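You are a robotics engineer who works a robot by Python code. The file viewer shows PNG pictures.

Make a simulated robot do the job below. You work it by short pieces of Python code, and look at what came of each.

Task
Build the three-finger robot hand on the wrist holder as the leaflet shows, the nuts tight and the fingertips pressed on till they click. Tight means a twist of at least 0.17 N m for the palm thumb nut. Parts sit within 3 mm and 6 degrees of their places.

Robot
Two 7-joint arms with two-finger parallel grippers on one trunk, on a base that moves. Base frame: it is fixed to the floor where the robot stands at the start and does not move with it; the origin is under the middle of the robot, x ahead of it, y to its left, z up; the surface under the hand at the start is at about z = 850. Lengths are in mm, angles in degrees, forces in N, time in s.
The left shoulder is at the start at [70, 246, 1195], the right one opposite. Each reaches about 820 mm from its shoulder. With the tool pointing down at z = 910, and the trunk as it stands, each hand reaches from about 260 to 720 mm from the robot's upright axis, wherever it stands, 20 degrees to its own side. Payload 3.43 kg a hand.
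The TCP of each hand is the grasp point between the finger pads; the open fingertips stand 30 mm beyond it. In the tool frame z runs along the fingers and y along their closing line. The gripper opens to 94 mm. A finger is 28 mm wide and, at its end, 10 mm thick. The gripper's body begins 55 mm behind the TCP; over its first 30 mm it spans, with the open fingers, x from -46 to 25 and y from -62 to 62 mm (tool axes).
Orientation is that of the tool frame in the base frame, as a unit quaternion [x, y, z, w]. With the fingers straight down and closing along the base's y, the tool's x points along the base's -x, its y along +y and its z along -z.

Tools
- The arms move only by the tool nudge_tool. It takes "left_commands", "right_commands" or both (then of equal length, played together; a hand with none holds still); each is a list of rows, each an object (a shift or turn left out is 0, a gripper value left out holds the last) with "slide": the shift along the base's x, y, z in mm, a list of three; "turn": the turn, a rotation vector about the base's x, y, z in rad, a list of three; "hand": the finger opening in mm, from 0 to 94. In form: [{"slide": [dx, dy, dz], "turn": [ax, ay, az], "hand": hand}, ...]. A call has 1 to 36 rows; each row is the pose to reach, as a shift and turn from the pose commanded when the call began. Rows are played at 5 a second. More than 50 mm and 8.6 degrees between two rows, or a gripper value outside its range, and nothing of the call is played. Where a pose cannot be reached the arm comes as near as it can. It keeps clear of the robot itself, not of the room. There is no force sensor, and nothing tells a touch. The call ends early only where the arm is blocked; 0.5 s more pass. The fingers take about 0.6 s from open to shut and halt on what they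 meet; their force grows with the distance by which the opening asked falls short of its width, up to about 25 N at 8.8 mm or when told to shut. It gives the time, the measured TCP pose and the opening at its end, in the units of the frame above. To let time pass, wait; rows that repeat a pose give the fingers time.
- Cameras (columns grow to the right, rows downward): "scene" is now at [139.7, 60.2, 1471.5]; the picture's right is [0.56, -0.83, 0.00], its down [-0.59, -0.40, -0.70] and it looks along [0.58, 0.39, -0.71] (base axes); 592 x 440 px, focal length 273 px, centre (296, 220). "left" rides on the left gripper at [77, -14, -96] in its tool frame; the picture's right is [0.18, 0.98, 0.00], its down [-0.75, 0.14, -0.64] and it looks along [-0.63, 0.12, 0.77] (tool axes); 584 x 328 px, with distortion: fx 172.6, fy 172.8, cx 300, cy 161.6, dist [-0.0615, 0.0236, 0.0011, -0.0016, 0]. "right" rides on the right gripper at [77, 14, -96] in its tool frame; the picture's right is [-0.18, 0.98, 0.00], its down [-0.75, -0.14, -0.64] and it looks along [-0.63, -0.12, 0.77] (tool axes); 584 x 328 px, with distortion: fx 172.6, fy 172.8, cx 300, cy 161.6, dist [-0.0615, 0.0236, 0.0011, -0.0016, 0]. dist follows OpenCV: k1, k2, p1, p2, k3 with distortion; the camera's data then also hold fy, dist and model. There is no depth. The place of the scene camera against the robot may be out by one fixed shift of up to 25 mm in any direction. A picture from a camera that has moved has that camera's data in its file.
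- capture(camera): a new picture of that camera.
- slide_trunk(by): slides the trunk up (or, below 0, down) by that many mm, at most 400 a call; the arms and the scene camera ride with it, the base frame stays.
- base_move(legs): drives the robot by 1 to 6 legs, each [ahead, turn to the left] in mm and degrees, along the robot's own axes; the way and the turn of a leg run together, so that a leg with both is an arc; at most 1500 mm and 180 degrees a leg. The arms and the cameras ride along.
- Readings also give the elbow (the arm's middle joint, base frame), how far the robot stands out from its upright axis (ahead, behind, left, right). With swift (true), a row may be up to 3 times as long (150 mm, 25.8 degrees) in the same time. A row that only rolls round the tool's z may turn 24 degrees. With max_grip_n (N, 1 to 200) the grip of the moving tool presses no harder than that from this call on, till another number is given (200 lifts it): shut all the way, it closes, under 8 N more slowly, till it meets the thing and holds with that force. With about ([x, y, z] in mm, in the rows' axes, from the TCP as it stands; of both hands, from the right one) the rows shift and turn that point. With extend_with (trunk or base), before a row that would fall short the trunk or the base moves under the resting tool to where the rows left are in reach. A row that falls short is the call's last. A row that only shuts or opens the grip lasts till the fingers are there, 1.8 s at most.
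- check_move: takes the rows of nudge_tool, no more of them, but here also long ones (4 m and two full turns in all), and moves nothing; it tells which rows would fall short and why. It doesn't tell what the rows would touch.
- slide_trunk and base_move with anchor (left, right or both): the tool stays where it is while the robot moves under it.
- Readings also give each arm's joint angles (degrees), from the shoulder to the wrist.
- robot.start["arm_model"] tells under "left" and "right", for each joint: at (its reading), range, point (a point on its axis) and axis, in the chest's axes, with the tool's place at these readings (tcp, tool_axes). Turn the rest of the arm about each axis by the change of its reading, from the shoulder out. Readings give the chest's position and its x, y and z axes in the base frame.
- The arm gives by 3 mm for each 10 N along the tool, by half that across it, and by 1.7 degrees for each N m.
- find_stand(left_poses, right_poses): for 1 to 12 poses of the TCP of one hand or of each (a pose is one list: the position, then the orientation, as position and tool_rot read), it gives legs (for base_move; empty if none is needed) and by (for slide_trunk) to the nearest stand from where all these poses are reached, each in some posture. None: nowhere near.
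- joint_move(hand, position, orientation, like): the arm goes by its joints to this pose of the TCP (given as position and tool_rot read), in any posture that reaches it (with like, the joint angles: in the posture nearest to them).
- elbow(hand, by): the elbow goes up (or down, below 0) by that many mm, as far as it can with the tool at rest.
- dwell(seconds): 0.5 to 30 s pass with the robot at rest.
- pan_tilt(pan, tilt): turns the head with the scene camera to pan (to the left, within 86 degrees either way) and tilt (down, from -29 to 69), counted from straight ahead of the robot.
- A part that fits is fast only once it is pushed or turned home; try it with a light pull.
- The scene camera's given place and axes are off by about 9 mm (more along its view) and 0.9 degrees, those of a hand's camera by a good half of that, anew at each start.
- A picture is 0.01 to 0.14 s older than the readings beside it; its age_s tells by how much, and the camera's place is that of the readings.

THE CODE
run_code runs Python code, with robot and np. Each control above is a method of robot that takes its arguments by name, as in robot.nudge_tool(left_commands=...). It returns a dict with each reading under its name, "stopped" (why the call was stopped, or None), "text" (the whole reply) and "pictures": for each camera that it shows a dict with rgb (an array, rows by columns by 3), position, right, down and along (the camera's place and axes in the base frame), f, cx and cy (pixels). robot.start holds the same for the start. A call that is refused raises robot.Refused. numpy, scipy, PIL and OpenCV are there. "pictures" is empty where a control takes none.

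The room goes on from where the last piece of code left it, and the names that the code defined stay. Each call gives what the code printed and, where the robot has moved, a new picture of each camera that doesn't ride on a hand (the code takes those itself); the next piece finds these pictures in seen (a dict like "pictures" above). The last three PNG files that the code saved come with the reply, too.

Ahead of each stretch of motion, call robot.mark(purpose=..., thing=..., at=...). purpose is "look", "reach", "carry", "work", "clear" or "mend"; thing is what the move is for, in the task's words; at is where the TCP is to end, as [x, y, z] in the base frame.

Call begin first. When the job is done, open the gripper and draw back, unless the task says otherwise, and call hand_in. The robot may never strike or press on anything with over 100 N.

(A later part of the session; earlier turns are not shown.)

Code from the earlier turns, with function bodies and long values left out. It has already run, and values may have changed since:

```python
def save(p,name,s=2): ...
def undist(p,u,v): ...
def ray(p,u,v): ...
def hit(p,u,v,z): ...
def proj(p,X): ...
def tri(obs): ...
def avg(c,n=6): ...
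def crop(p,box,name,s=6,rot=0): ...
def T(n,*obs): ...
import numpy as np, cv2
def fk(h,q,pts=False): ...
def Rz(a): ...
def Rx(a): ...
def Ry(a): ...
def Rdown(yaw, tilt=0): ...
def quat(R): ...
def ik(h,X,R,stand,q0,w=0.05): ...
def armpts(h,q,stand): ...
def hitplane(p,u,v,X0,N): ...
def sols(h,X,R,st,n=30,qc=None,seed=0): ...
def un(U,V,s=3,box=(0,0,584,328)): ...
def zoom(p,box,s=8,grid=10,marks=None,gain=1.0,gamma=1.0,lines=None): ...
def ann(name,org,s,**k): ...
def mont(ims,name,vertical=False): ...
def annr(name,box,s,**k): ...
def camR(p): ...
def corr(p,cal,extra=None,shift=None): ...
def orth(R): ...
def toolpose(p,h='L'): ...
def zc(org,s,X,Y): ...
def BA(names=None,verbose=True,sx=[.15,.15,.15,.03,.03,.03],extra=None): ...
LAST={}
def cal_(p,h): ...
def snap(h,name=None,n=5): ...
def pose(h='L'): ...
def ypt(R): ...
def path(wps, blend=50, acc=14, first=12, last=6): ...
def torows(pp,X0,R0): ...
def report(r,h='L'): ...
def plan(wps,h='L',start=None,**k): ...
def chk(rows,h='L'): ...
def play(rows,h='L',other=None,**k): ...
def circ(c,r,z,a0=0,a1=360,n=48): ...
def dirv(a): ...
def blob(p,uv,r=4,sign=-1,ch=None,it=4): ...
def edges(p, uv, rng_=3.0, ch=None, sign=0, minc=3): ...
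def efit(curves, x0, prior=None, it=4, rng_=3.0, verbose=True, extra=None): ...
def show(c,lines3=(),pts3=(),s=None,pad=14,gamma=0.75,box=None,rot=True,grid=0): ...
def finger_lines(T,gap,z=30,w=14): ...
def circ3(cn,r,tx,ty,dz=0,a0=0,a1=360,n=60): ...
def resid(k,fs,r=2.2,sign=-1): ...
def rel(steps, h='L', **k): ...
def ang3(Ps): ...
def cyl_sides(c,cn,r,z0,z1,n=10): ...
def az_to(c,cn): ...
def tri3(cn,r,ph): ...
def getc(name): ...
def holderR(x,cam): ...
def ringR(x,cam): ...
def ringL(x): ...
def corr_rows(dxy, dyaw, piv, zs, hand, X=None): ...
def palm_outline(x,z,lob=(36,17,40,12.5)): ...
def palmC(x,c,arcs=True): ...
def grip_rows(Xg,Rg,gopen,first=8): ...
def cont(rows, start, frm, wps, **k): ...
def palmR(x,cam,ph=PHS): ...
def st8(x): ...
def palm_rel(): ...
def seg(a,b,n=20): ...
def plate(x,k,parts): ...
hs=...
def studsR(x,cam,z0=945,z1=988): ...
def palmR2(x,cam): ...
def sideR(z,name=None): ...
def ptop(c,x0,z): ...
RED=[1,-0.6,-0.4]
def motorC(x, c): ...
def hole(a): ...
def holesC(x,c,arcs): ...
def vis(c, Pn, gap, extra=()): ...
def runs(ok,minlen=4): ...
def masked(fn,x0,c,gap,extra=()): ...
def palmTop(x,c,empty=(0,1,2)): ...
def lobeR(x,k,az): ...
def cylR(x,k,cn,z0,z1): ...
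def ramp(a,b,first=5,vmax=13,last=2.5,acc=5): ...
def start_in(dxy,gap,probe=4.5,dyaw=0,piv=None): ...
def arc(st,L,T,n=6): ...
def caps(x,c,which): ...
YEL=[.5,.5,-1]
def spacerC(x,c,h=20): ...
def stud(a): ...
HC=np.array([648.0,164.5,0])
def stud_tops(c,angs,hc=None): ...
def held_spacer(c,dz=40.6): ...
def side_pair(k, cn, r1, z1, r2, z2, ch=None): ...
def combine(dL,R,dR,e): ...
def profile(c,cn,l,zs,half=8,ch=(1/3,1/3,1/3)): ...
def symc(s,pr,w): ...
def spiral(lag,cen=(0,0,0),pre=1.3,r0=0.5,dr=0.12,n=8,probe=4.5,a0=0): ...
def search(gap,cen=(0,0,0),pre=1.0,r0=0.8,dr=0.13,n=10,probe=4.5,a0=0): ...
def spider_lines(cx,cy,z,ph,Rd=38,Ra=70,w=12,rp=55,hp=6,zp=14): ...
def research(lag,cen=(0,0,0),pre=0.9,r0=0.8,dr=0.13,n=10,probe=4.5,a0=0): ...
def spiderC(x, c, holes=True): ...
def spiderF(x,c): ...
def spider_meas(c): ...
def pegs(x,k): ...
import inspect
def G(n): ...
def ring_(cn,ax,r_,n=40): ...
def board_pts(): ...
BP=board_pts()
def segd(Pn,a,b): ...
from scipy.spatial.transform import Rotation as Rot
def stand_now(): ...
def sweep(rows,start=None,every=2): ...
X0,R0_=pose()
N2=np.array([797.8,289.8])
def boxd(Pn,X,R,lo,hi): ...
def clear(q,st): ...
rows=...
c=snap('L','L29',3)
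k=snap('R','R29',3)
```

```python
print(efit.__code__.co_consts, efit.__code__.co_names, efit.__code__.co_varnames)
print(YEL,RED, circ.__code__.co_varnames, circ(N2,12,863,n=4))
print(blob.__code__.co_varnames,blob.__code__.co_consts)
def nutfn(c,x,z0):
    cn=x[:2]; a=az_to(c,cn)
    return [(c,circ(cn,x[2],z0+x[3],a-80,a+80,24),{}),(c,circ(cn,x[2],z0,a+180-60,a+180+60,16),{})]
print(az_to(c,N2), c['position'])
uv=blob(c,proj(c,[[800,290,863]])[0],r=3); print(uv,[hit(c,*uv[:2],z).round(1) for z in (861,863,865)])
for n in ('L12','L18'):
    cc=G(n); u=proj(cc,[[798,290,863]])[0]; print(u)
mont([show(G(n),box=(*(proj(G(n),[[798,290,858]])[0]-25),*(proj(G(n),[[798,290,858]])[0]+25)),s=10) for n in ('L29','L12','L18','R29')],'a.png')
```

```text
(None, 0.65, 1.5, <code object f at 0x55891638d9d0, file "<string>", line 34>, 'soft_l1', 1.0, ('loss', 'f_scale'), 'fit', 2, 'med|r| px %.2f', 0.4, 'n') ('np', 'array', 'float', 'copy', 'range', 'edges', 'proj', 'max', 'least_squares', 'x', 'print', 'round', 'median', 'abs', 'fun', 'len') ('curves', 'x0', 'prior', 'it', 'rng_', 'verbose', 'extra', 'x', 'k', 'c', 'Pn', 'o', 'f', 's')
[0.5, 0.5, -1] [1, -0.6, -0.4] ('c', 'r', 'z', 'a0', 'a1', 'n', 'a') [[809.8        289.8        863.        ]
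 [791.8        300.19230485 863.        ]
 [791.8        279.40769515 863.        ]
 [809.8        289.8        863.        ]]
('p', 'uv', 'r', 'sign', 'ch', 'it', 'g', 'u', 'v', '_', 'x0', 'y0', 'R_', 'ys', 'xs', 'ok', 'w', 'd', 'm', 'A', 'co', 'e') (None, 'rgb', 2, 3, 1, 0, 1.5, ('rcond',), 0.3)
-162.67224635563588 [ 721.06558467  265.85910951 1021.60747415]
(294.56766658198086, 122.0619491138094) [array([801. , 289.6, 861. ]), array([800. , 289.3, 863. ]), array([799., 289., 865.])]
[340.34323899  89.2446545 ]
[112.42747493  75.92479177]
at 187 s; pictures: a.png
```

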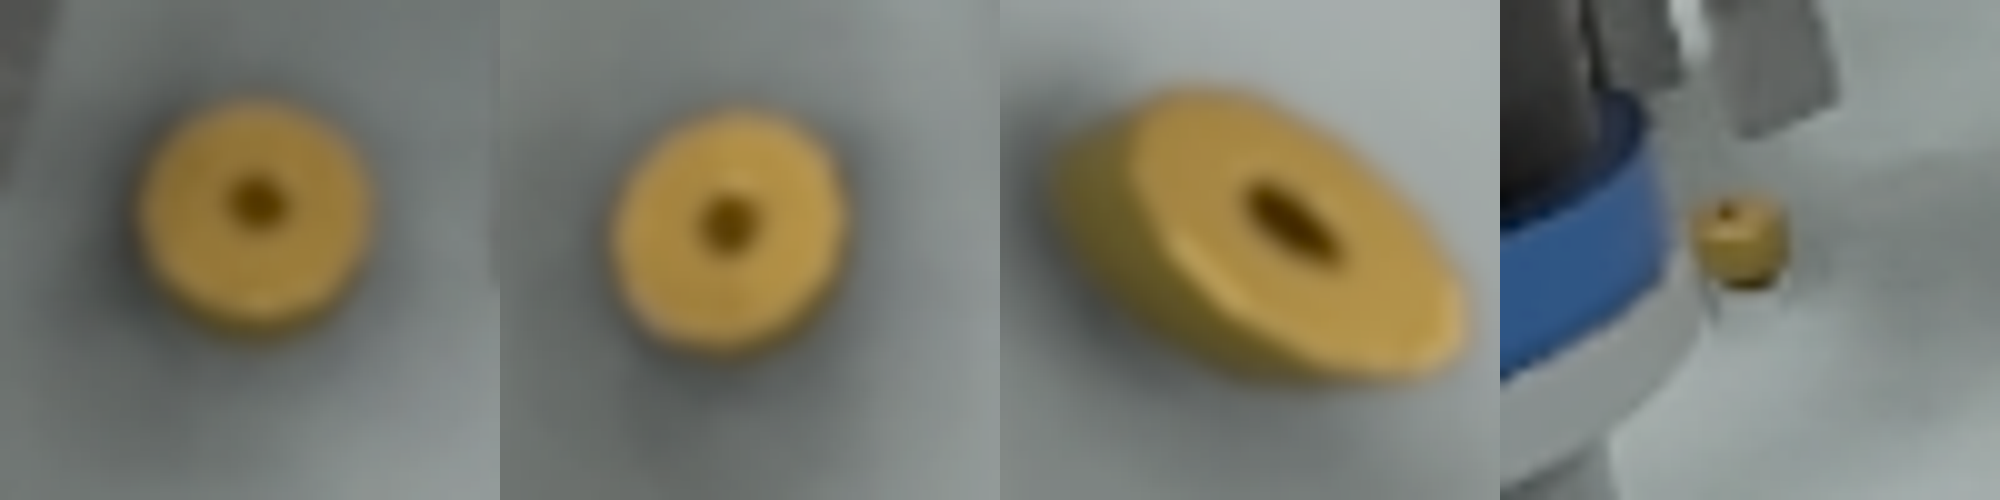

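```python
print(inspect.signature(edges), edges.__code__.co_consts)
ZT=851.3
def nut_curves(c,cn,r,z0,h,o={'ch':YEL}):
    a=az_to(c,cn)
    return [(c,circ(cn,r,z0+h,a+180-80,a+180+80,24),o),(c,circ(cn,r,z0,a-70,a+70,20),o)]
cs=[G(n) for n in ('L29','L12','L18')]
def f(x):
    out=[]
    for i,cc in enumerate(cs): out+=nut_curves(cc,x[2+2*i:4+2*i],x[0],ZT,x[1])
    return out
def ex(x):
    return np.concatenate([ (proj(cc,[[*x[2+2*i:4+2*i],ZT+x[1]]])[0]-hs[i])*3 for i,cc in enumerate(cs)])
hs=[np.array(blob(cc,proj(cc,[[799,290,863]])[0],r=3)) for cc in cs]; print(hs)
x=efit(f,[12,12,800,289.3,798.5,290,798,290],prior=[2,3,5,5,5,5,5,5],extra=ex)
mont([show(cc,[l for _,l,_ in nut_curves(cc,x[2+2*i:4+2*i],x[0],ZT,x[1])],[[*x[2+2*i:4+2*i],ZT+x[1]]],s=10,pad=10) for i,cc in enumerate(cs)],'a.png')
```

```text
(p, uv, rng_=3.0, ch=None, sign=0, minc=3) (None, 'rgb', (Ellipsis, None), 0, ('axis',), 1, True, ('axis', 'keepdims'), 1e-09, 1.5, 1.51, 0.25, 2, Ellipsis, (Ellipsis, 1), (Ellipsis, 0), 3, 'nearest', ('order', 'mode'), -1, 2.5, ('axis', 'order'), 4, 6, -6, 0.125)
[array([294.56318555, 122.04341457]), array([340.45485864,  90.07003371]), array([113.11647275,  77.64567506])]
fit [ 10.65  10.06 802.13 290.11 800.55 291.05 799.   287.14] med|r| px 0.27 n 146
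at 187 s; pictures: a.png
```

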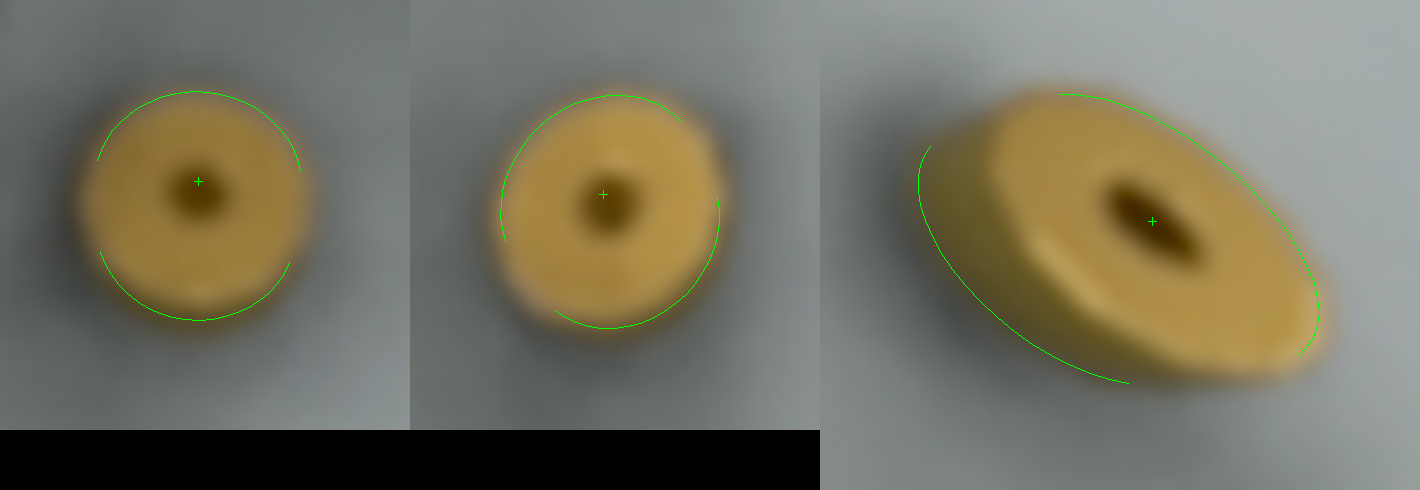

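```python
c=G('L29'); Xc,Rc=c['T']; X0,R0_=pose(); print(Xc,X0)
Nn=hit(c,*hs[0],ZT+12)
Rg=Rdown(9.2); Xg=np.r_[Nn[:2]-0.3*Rg[:2,1],885.2]+(X0-Xc)
rows,st0=grip_rows(Xg,Rg,36)
SB=stud(309.2); print(SB)
Xh=np.r_[SB[:2]-0.3*Rg[:2,1],1042]
n1=len(rows)
rows=cont(rows,st0,(Xg,Rg,0),[(Xg+[2,-3,65],Rg,0,32,25),(np.array([780,215,1062.]),Rg,0,40,40),(Xh+[0,0,16],Rg,0,36,14),(Xh,Rg,0,14)],first=8,last=5)
sweep(rows,st0,1)
```

```text
[797.12397461 287.55598798 916.566165  ] [797.12397461 287.55598798 916.566165  ]
[667.59290838 140.47672085   0.        ]
0 [800. 289. 907.] 36 [121.  36.  22. 120. -77. -43. 114.] 0.0 {'fore': 23, 'wrist': 29, 'body': 82, 'cam': 45, 'ez': 1363}
1 [800. 289. 894.] 36 [119.  35.  22. 119. -79. -42. 115.] 0.0 {'fore': 23, 'wrist': 33, 'body': 89, 'cam': 49, 'ez': 1355}
2 [800. 289. 885.] 36 [117.  34.  22. 118. -80. -41. 115.] 0.0 {'fore': 23, 'wrist': 37, 'body': 93, 'cam': 51, 'ez': 1349}
3 [800. 289. 885.] 0 [117.  34.  22. 118. -80. -41. 115.] 0.0 {'fore': 23, 'wrist': 37, 'body': 93, 'cam': 51, 'ez': 1349}
4 [800. 288. 900.] 0 [120.  35.  22. 119. -78. -42. 114.] 0.0 {'fore': 23, 'wrist': 32, 'body': 87, 'cam': 48, 'ez': 1358}
5 [801. 287. 927.] 0 [125.  37.  22. 122. -73. -46. 112.] 0.0 {'fore': 27, 'wrist': 28, 'body': 74, 'cam': 42, 'ez': 1374}
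6 [800. 280. 956.] 0 [129.  38.  24. 124. -68. -49. 111.] 0.0 {'fore': 39, 'wrist': 31, 'body': 57, 'cam': 43, 'ez': 1390}
7 [794. 262. 989.] 0 [133.  37.  27. 125. -61. -53. 112.] 0.0 {'fore': 62, 'wrist': 39, 'body': 35, 'cam': 59, 'ez': 1406}
8 [ 788.  241. 1021.] 0 [136.  35.  31. 125. -54. -58. 112.] 0.0 {'fore': 92, 'wrist': 59, 'body': 32, 'cam': 83, 'ez': 1421}
9 [ 778.  220. 1049.] 0 [138.  32.  35. 124. -48. -61. 114.] 0.0 {'fore': 121, 'wrist': 84, 'body': 48, 'cam': 110, 'ez': 1435}
10 [ 758.  201. 1060.] 0 [139.  29.  38. 125. -45. -61. 117.] 0.0 {'fore': 138, 'wrist': 101, 'body': 64, 'cam': 136, 'ez': 1444}
11 [ 730.  182. 1060.] 0 [139.  24.  41. 126. -44. -59. 121.] 0.0 {'fore': 150, 'wrist': 116, 'body': 78, 'cam': 163, 'ez': 1452}
12 [ 701.  162. 1059.] 0 [139.  19.  45. 126. -43. -57. 126.] 0.0 {'fore': 165, 'wrist': 136, 'body': 94, 'cam': 192, 'ez': 1458}
13 [ 677.  146. 1058.] 0 [138.  15.  48. 126. -42. -56. 129.] 0.0 {'fore': 180, 'wrist': 156, 'body': 110, 'cam': 215, 'ez': 1462}
14 [ 668.  140. 1052.] 0 [138.  12.  48. 125. -42. -54. 131.] 0.0 {'fore': 182, 'wrist': 162, 'body': 116, 'cam': 222, 'ez': 1461}
15 [ 668.  140. 1042.] 0 [137.  11.  47. 125. -44. -53. 131.] 0.0 {'fore': 176, 'wrist': 159, 'body': 115, 'cam': 219, 'ez': 1457}
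at 187 s; pictures: none, as the robot has not moved
```

```python
robot.mark(purpose='carry',thing='gold thumb nut',at=Xh.round(0).tolist())
X,R=play(rows)
c=snap('L','L30',5); k=snap('R','R30',5)
def nut_at(T,tx=0,ty=0.3,tz=33.8): return T[0]+T[1]@[tx,ty,tz]
nb=nut_at(c['T'])
L=[circ(nb,12,nb[2]),circ(nb,12,nb[2]+12)]+[circ(stud(a),3,1001.4) for a in (69.2,189.2,309.2)]+[circ(HC,15,994.8),circ(HC,42,993.3)]
mont([show(c,L,box=(225,60,385,200),s=6),show(k,L,box=(260,45,340,115),s=12)],'a.png')
mont([show(c,box=(225,60,385,200),s=6),show(k,box=(260,45,340,115),s=12)],'b.png')
```

```text
t 191.2 stopped None | TCP [ 667.68  141.51 1044.22] (9.26, [0.0, -0.18]) gap 21.5 | q [137.5, 11.2, 47.3, 125.6, -43.6, -52.2, 130.9] elbow [720.3, 386.8, 1461.5] chest [346.2, 254.0, 1261.2]
at 191 s; pictures: scene, a.png, b.png
```

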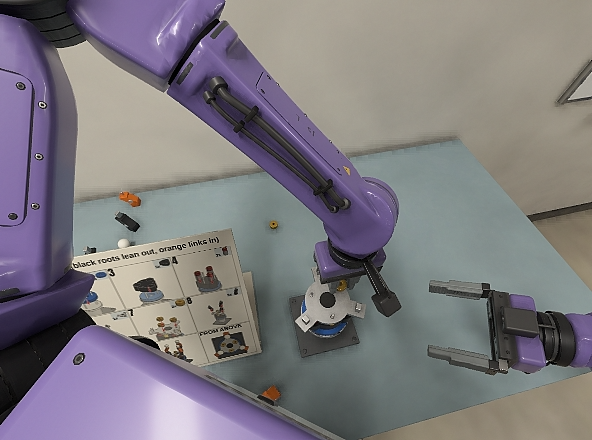

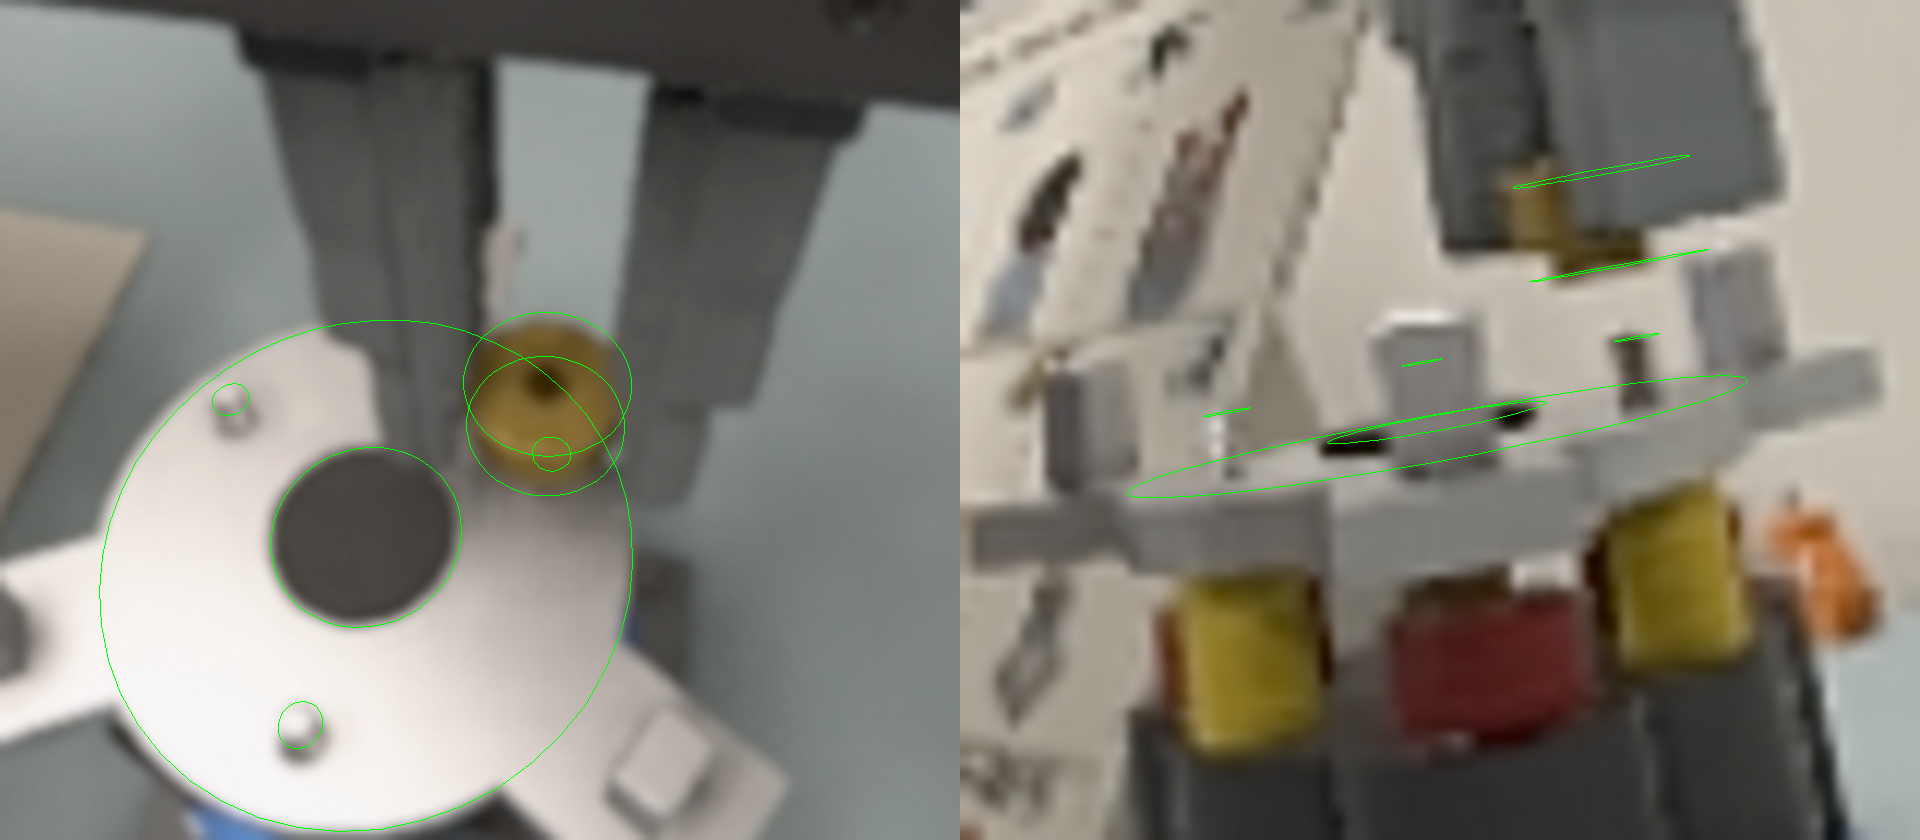

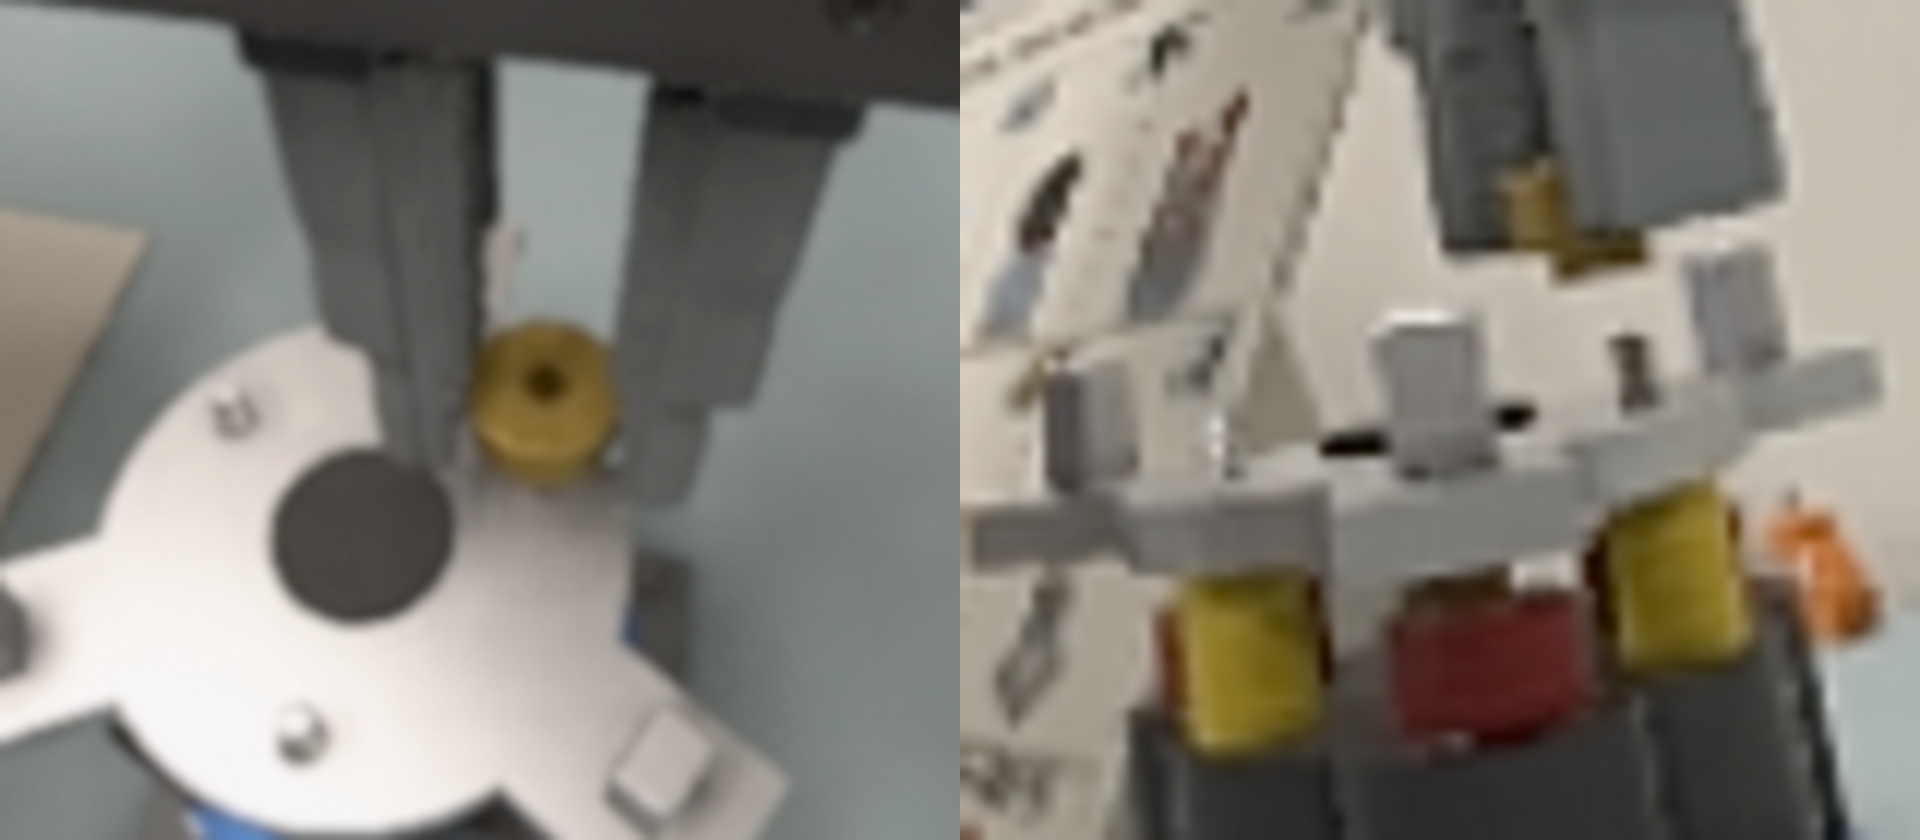

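```python
c=G('L30'); k=G('R30'); Xc,Rc=c['T']
# plate position from the left picture
def plate_curves(c,x,zt=993.3):
    cn=x[:2]
    return [(c,circ(cn,15,zt+1.5+x[2],0,360,48),{}),(c,circ(cn,42,zt+x[2],30,105,20),{}),(c,circ(cn,42,zt+x[2],150,228,20),{}),(c,circ(cn,42,zt+x[2],272,345,20),{})]
fn=masked(lambda x:plate_curves(c,x),[*HC[:2],0],c,22,extra=[((-13,-12,18),(13,12,35))])
xp=efit(fn,[*HC[:2],0],prior=[3,3,1.0],rng_=2)
uv=blob(c,proj(c,[nut_at(c['T'],0,0.3,20.5)])[0],r=3); print(uv)
for tz in (19.8,20.5,21.8):
    o,d=ray(c,*uv); ot=Rc.T@(o-Xc); dt=Rc.T@d; print(tz,(ot+dt*(tz-ot[2])/dt[2]).round(2))
# right picture
zb=nb[2]
dR,e,ls=side_pair(k,SB,2,(995,1000),6,(zb+0.3,zb+2.5))
def zedge(k,cn,z,w,ch=None):
    a=az_to(k,cn); e=dirv(a+90)
    return efit(lambda x:[(k,seg(np.r_[cn[:2],x[0]]-w*e,np.r_[cn[:2],x[0]]+w*e,8),{'ch':ch} if ch is not None else {})],[z],prior=[3],rng_=1.5,verbose=False)[0]
print('stud top',zedge(k,SB,1001.4,0.7),'nut bottom',zedge(k,SB-1.5*e,zb,3.5),'nut top',zedge(k,SB-9*e,zb+14,2,YEL))
mont([show(c,[l for _,l,_ in fn(xp)],box=(225,60,385,200),s=6),show(k,ls,box=(260,60,310,105),s=18)],'a.png')
```

```text
fit [647.36 164.76   1.55] med|r| px 0.25 n 81
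(293.4529941864242, 135.5356631031658)
19.8 [ 1.75  0.22 19.8 ]
20.5 [ 1.32  0.27 20.5 ]
21.8 [ 0.52  0.37 21.8 ]
 side: target [-1.03  2.15] held [-2.86  6.51] -> shift 1.83 along [ 0.88 -0.47  0.  ]
stud top 1001.734125034391 nut bottom 1009.7826483381499 nut top 1024.4891704677236
at 191 s; pictures: a.png
```

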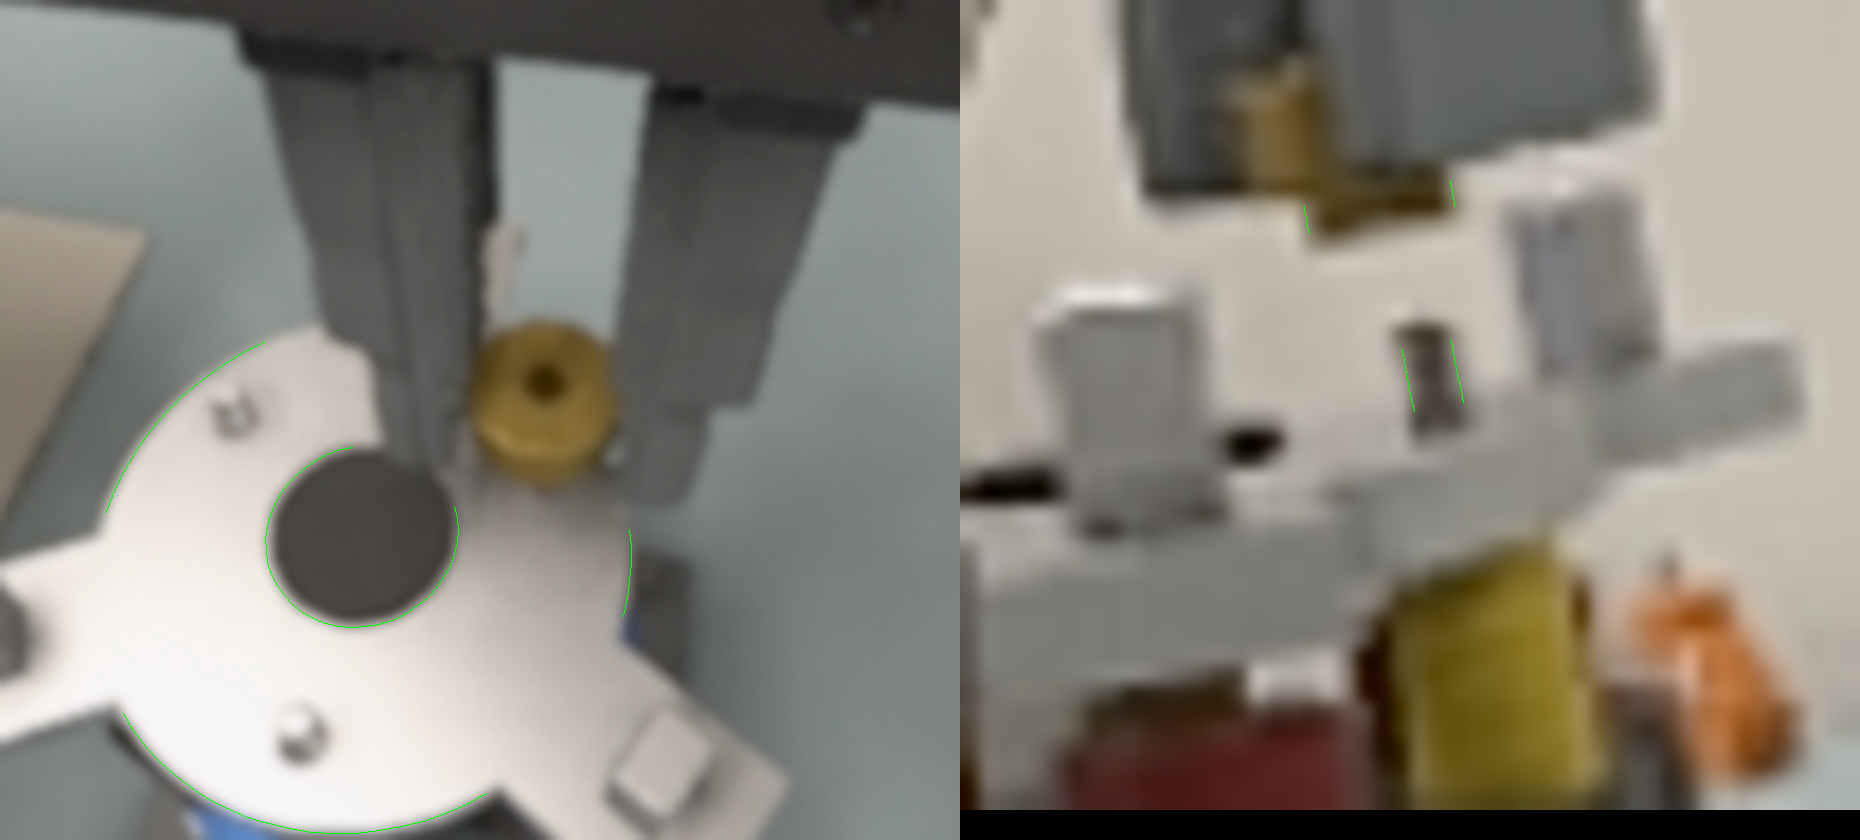

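```python
robot.mark(purpose='carry',thing='gold thumb nut',at=[669,141,1033])
Xa,_=pose()
X,R,lag=start_in([1.45,-0.67],8.05,probe=3.0)
k=snap('R','R31',5); c=snap('L','L31',3)
print('nut top',zedge(k,SB-9*e,1014,2,YEL),'nut bottom',zedge(k,SB-4.8*e,1000,0.8), 'fingertip',zedge(k,SB+6*e+10*dirv(279),1004,4))
mont([show(G('R30'),box=(260,60,310,105),s=18),show(k,box=(260,60,310,105),s=18)],'a.png')
```

```text
t 192.5 stopped None | TCP [ 668.76  142.   1031.18] (9.38, [-0.03, -0.16]) gap 21.5 | q [136.3, 9.8, 46.1, 125.2, -45.5, -50.0, 131.0] elbow [723.3, 378.9, 1457.4] chest [346.3, 253.8, 1261.2]
lag -1.99
nut top 1011.9989097157737 nut bottom 1000.0 fingertip 1001.8508169881461
at 193 s; pictures: scene, a.png
```

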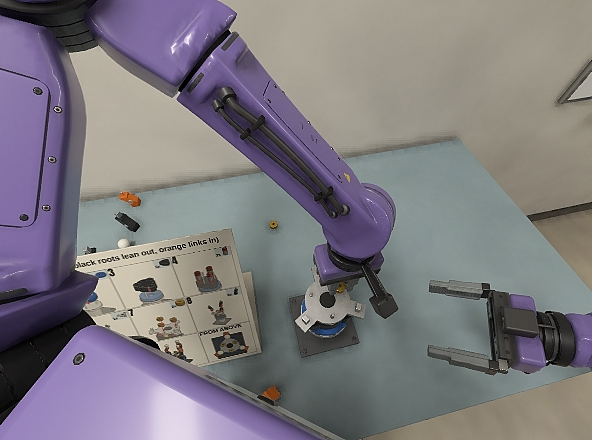

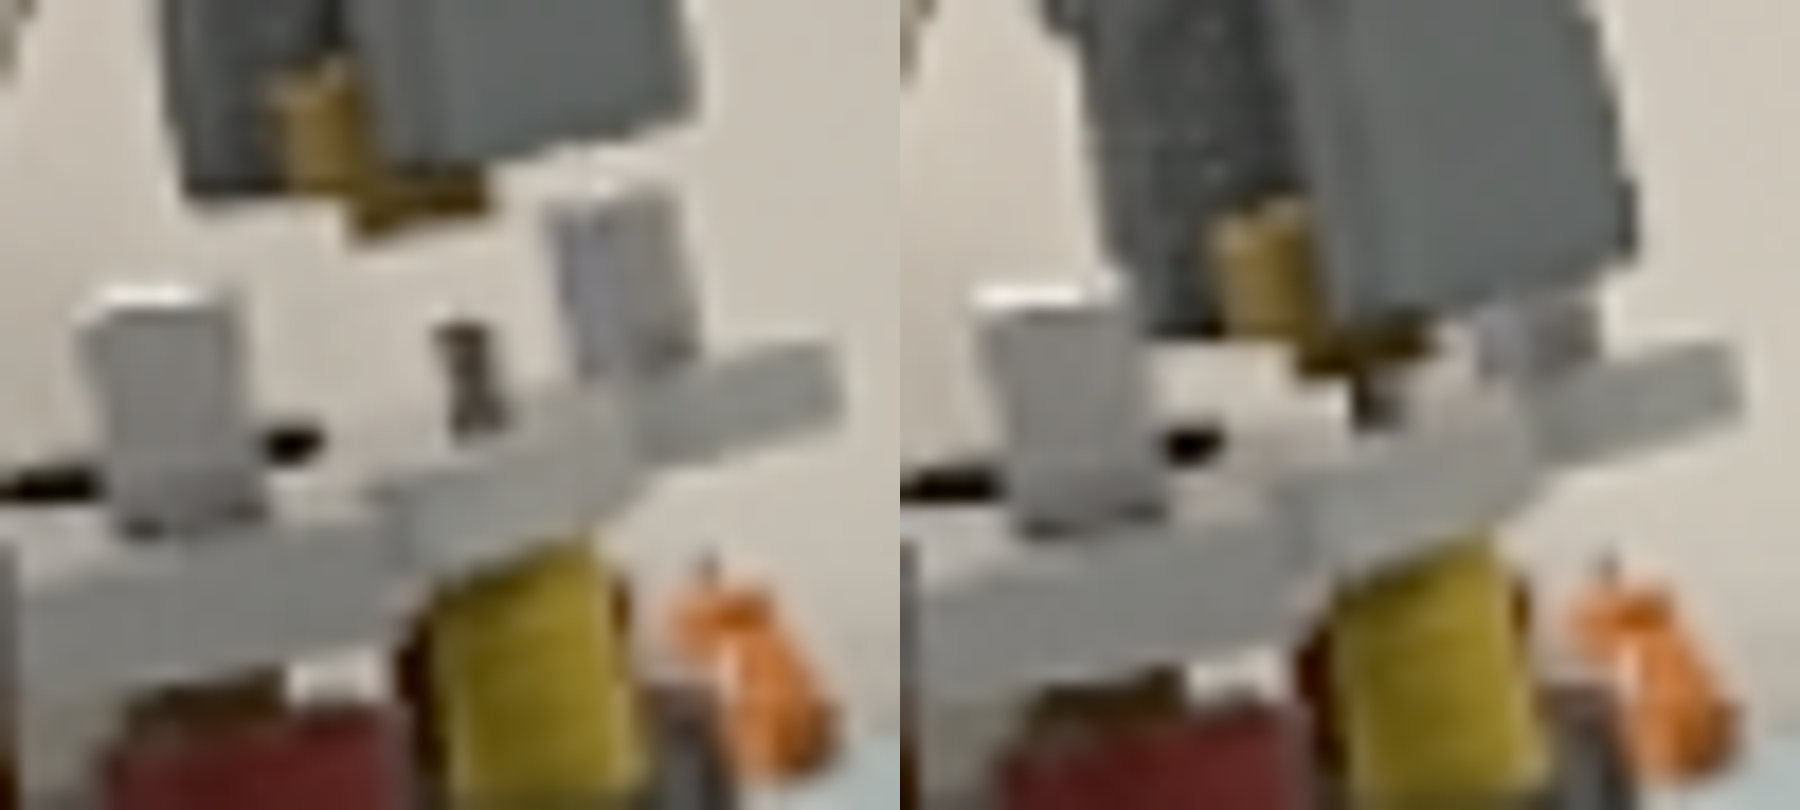

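```python
def colprof(k,cn,off,z0,z1,w=1.0,ch=None):
    a=az_to(k,cn); e=dirv(a+90); zs=np.arange(z0,z1,0.1); out=[]
    from scipy.ndimage import map_coordinates
    im=k['rgb'].astype(float); g=im.mean(2) if ch is None else im@np.array(ch)
    for o in np.linspace(-w,w,5):
        uv=proj(k,np.c_[np.tile((cn+(off+o)*e)[:2],(len(zs),1)),zs]); out.append(map_coordinates(g,[uv[:,1],uv[:,0]],order=3))
    return zs,np.mean(out,0)
def zstep(k,cn,off,z0,z1,w=1.0,ch=None,sign=1):
    zs,p=colprof(k,cn,off,z0,z1,w,ch); d=sign*np.gradient(p); i=np.argmax(d); m=(d>0.4*d[i])&(abs(zs-zs[i])<2)
    return (zs[m]*d[m]).sum()/d[m].sum()
def meas(k):
    return np.round([zstep(k,SB,-11,1004,1028,0.7,YEL,-1),zstep(k,SB,-17,994,1018,1.5,None,-1),zstep(k,SB,-6.0,993,1014,0.7,None,-1),zstep(k,HC+56*dirv(249.2),-1,1003,1012,2,None,1)],2)
for n in ('R30','R31'): print(meas(G(n)))
robot.mark(purpose='carry',thing='gold thumb nut',at=[669,141,1028])
X,R=rel([([0,0,-1.5],0),([0,0,-3],0),([0,0,-4.2],0)])
k=snap('R','R32',5); c=snap('L','L32',3); print(meas(k))
mont([show(G('R31'),box=(260,60,310,105),s=18),show(k,box=(260,60,310,105),s=18)],'a.png')
```

```text
[1024.44 1014.55 1009.39 1008.46]
[1011.91 1002.71  997.54 1008.45]
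t 193.2 stopped None | TCP [ 668.79  141.64 1030.77] (9.39, [0.04, -0.2]) gap 21.5 | q [136.2, 9.6, 46.0, 125.0, -45.6, -49.9, 131.0] elbow [722.6, 376.7, 1452.6] chest [344.7, 255.7, 1260.5]
[1011.25 1001.71  995.78 1008.46]
at 193 s; pictures: scene, a.png
```

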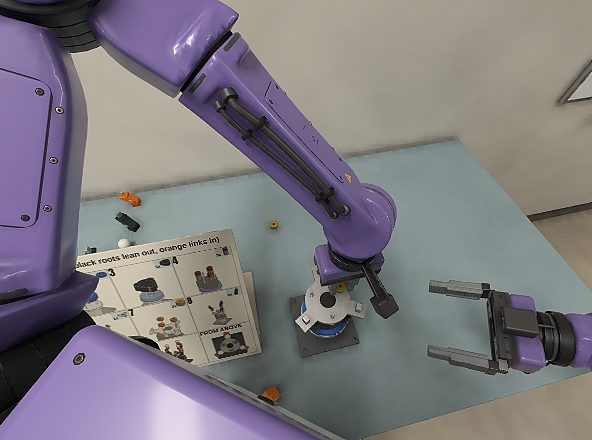

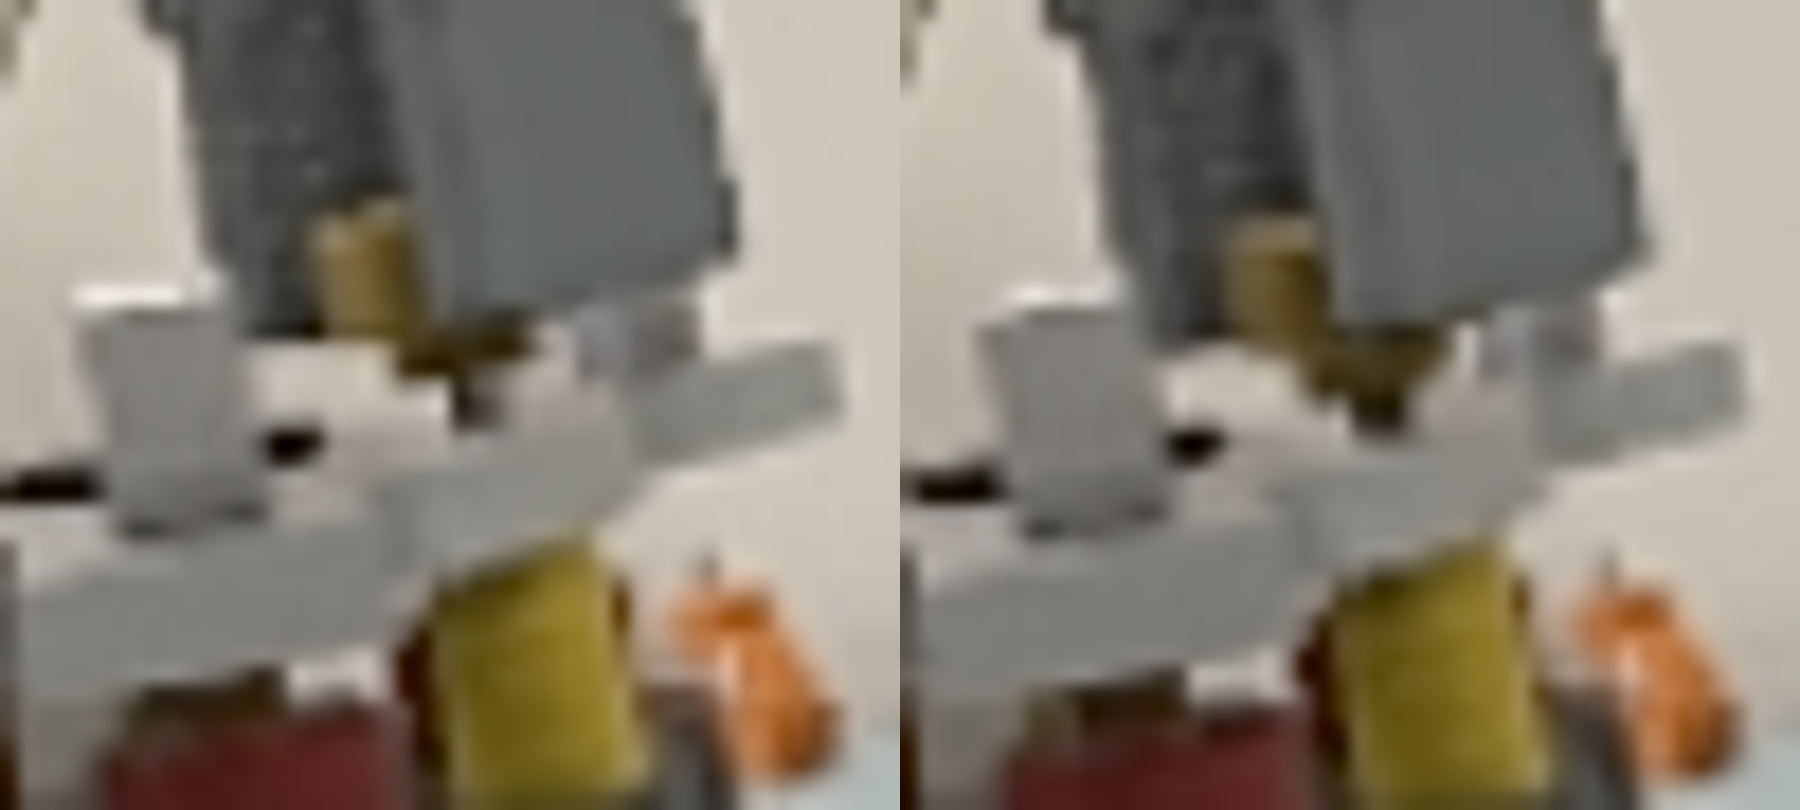

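```python
def turn_rows(total,off,z0,z1,hand,step=22.0,a_start=0.0,base=(0,0,0)):
    # rows that turn the tool by total deg about the vertical through TCP+off
    n=int(np.ceil((abs(total)-step)/step))+2; w=np.ones(n); w[0]=w[-1]=0.55; a=np.cumsum(w)/w.sum()
    off=np.r_[np.array(off,float)[:2],0]; out=[]
    for t in a:
        ang=a_start+total*t
        out.append(dict(slide=(np.array(base)+off-Rz(ang)@off+[0,0,z0+(z1-z0)*t]).round(3).tolist(),turn=[0,0,round(np.radians(ang),6)],hand=hand))
    return out
X0,R0_=pose(); off=R0_@[1.7,0.25,0]
rows=turn_rows(-296,off,1.0,0.2,0); print(len(rows),[round(np.degrees(w['turn'][2])) for w in rows]); chk(rows)
robot.mark(purpose='work',thing='gold thumb nut',at=[669,141,1028])
try:
    X,R=play(rows)
    k=snap('R','R33',5); c=snap('L','L33',3); print(meas(k))
    mont([show(G('R32'),box=(260,60,310,105),s=14),show(k,box=(260,60,310,105),s=14),show(c,box=(240,80,350,190),s=6)],'a.png')
except robot.Refused as ex_: print('refused',ex_)
```

```text
15 [-12, -33, -54, -75, -96, -117, -138, -158, -179, -200, -221, -242, -263, -284, -296]
15 rows: every row is in reach
t 196.7 stopped None | TCP [ 667.31  142.53 1030.25] (73.35, [-0.09, 0.2]) gap 21.5 | q [89.6, 31.4, 83.2, 124.9, -62.3, -102.2, -135.4] elbow [803.9, 443.0, 1253.7] chest [344.1, 256.0, 1259.7]
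[1012.12  994.89  997.19 1009.92]
at 197 s; pictures: scene
```

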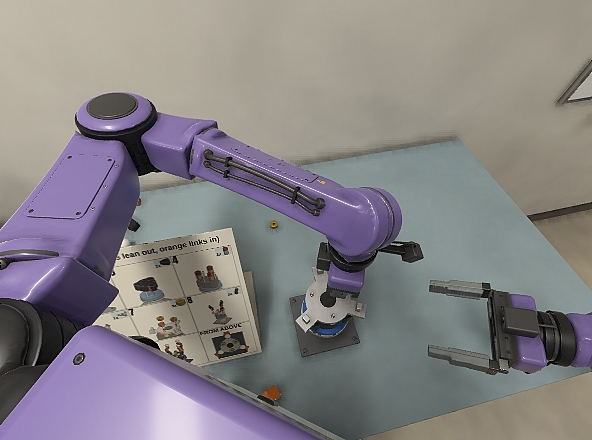

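```python
print(clear(np.array(LAST['r']['left_joint angles']),stand_now()), LAST['r']["left joints allow a turn about the tool's z of"])
print(k['position'],G('R32')['position'])
mont([show(G('R32'),box=(260,60,310,105),s=18),show(k,box=(260,60,310,105),s=18)],'a.png')
mont([show(G('L32'),box=(230,70,360,200),s=7),show(c,box=(230,70,360,200),s=7)],'b.png')
```

```text
{'fore': 81, 'wrist': 156, 'body': 138, 'cam': 242, 'ez': 1254} [40.0, -360.0]
[ 529.44902371 -117.26259792 1015.88814391] [ 531.35910881 -117.0635734  1013.98690445]
at 197 s; pictures: a.png, b.png
```

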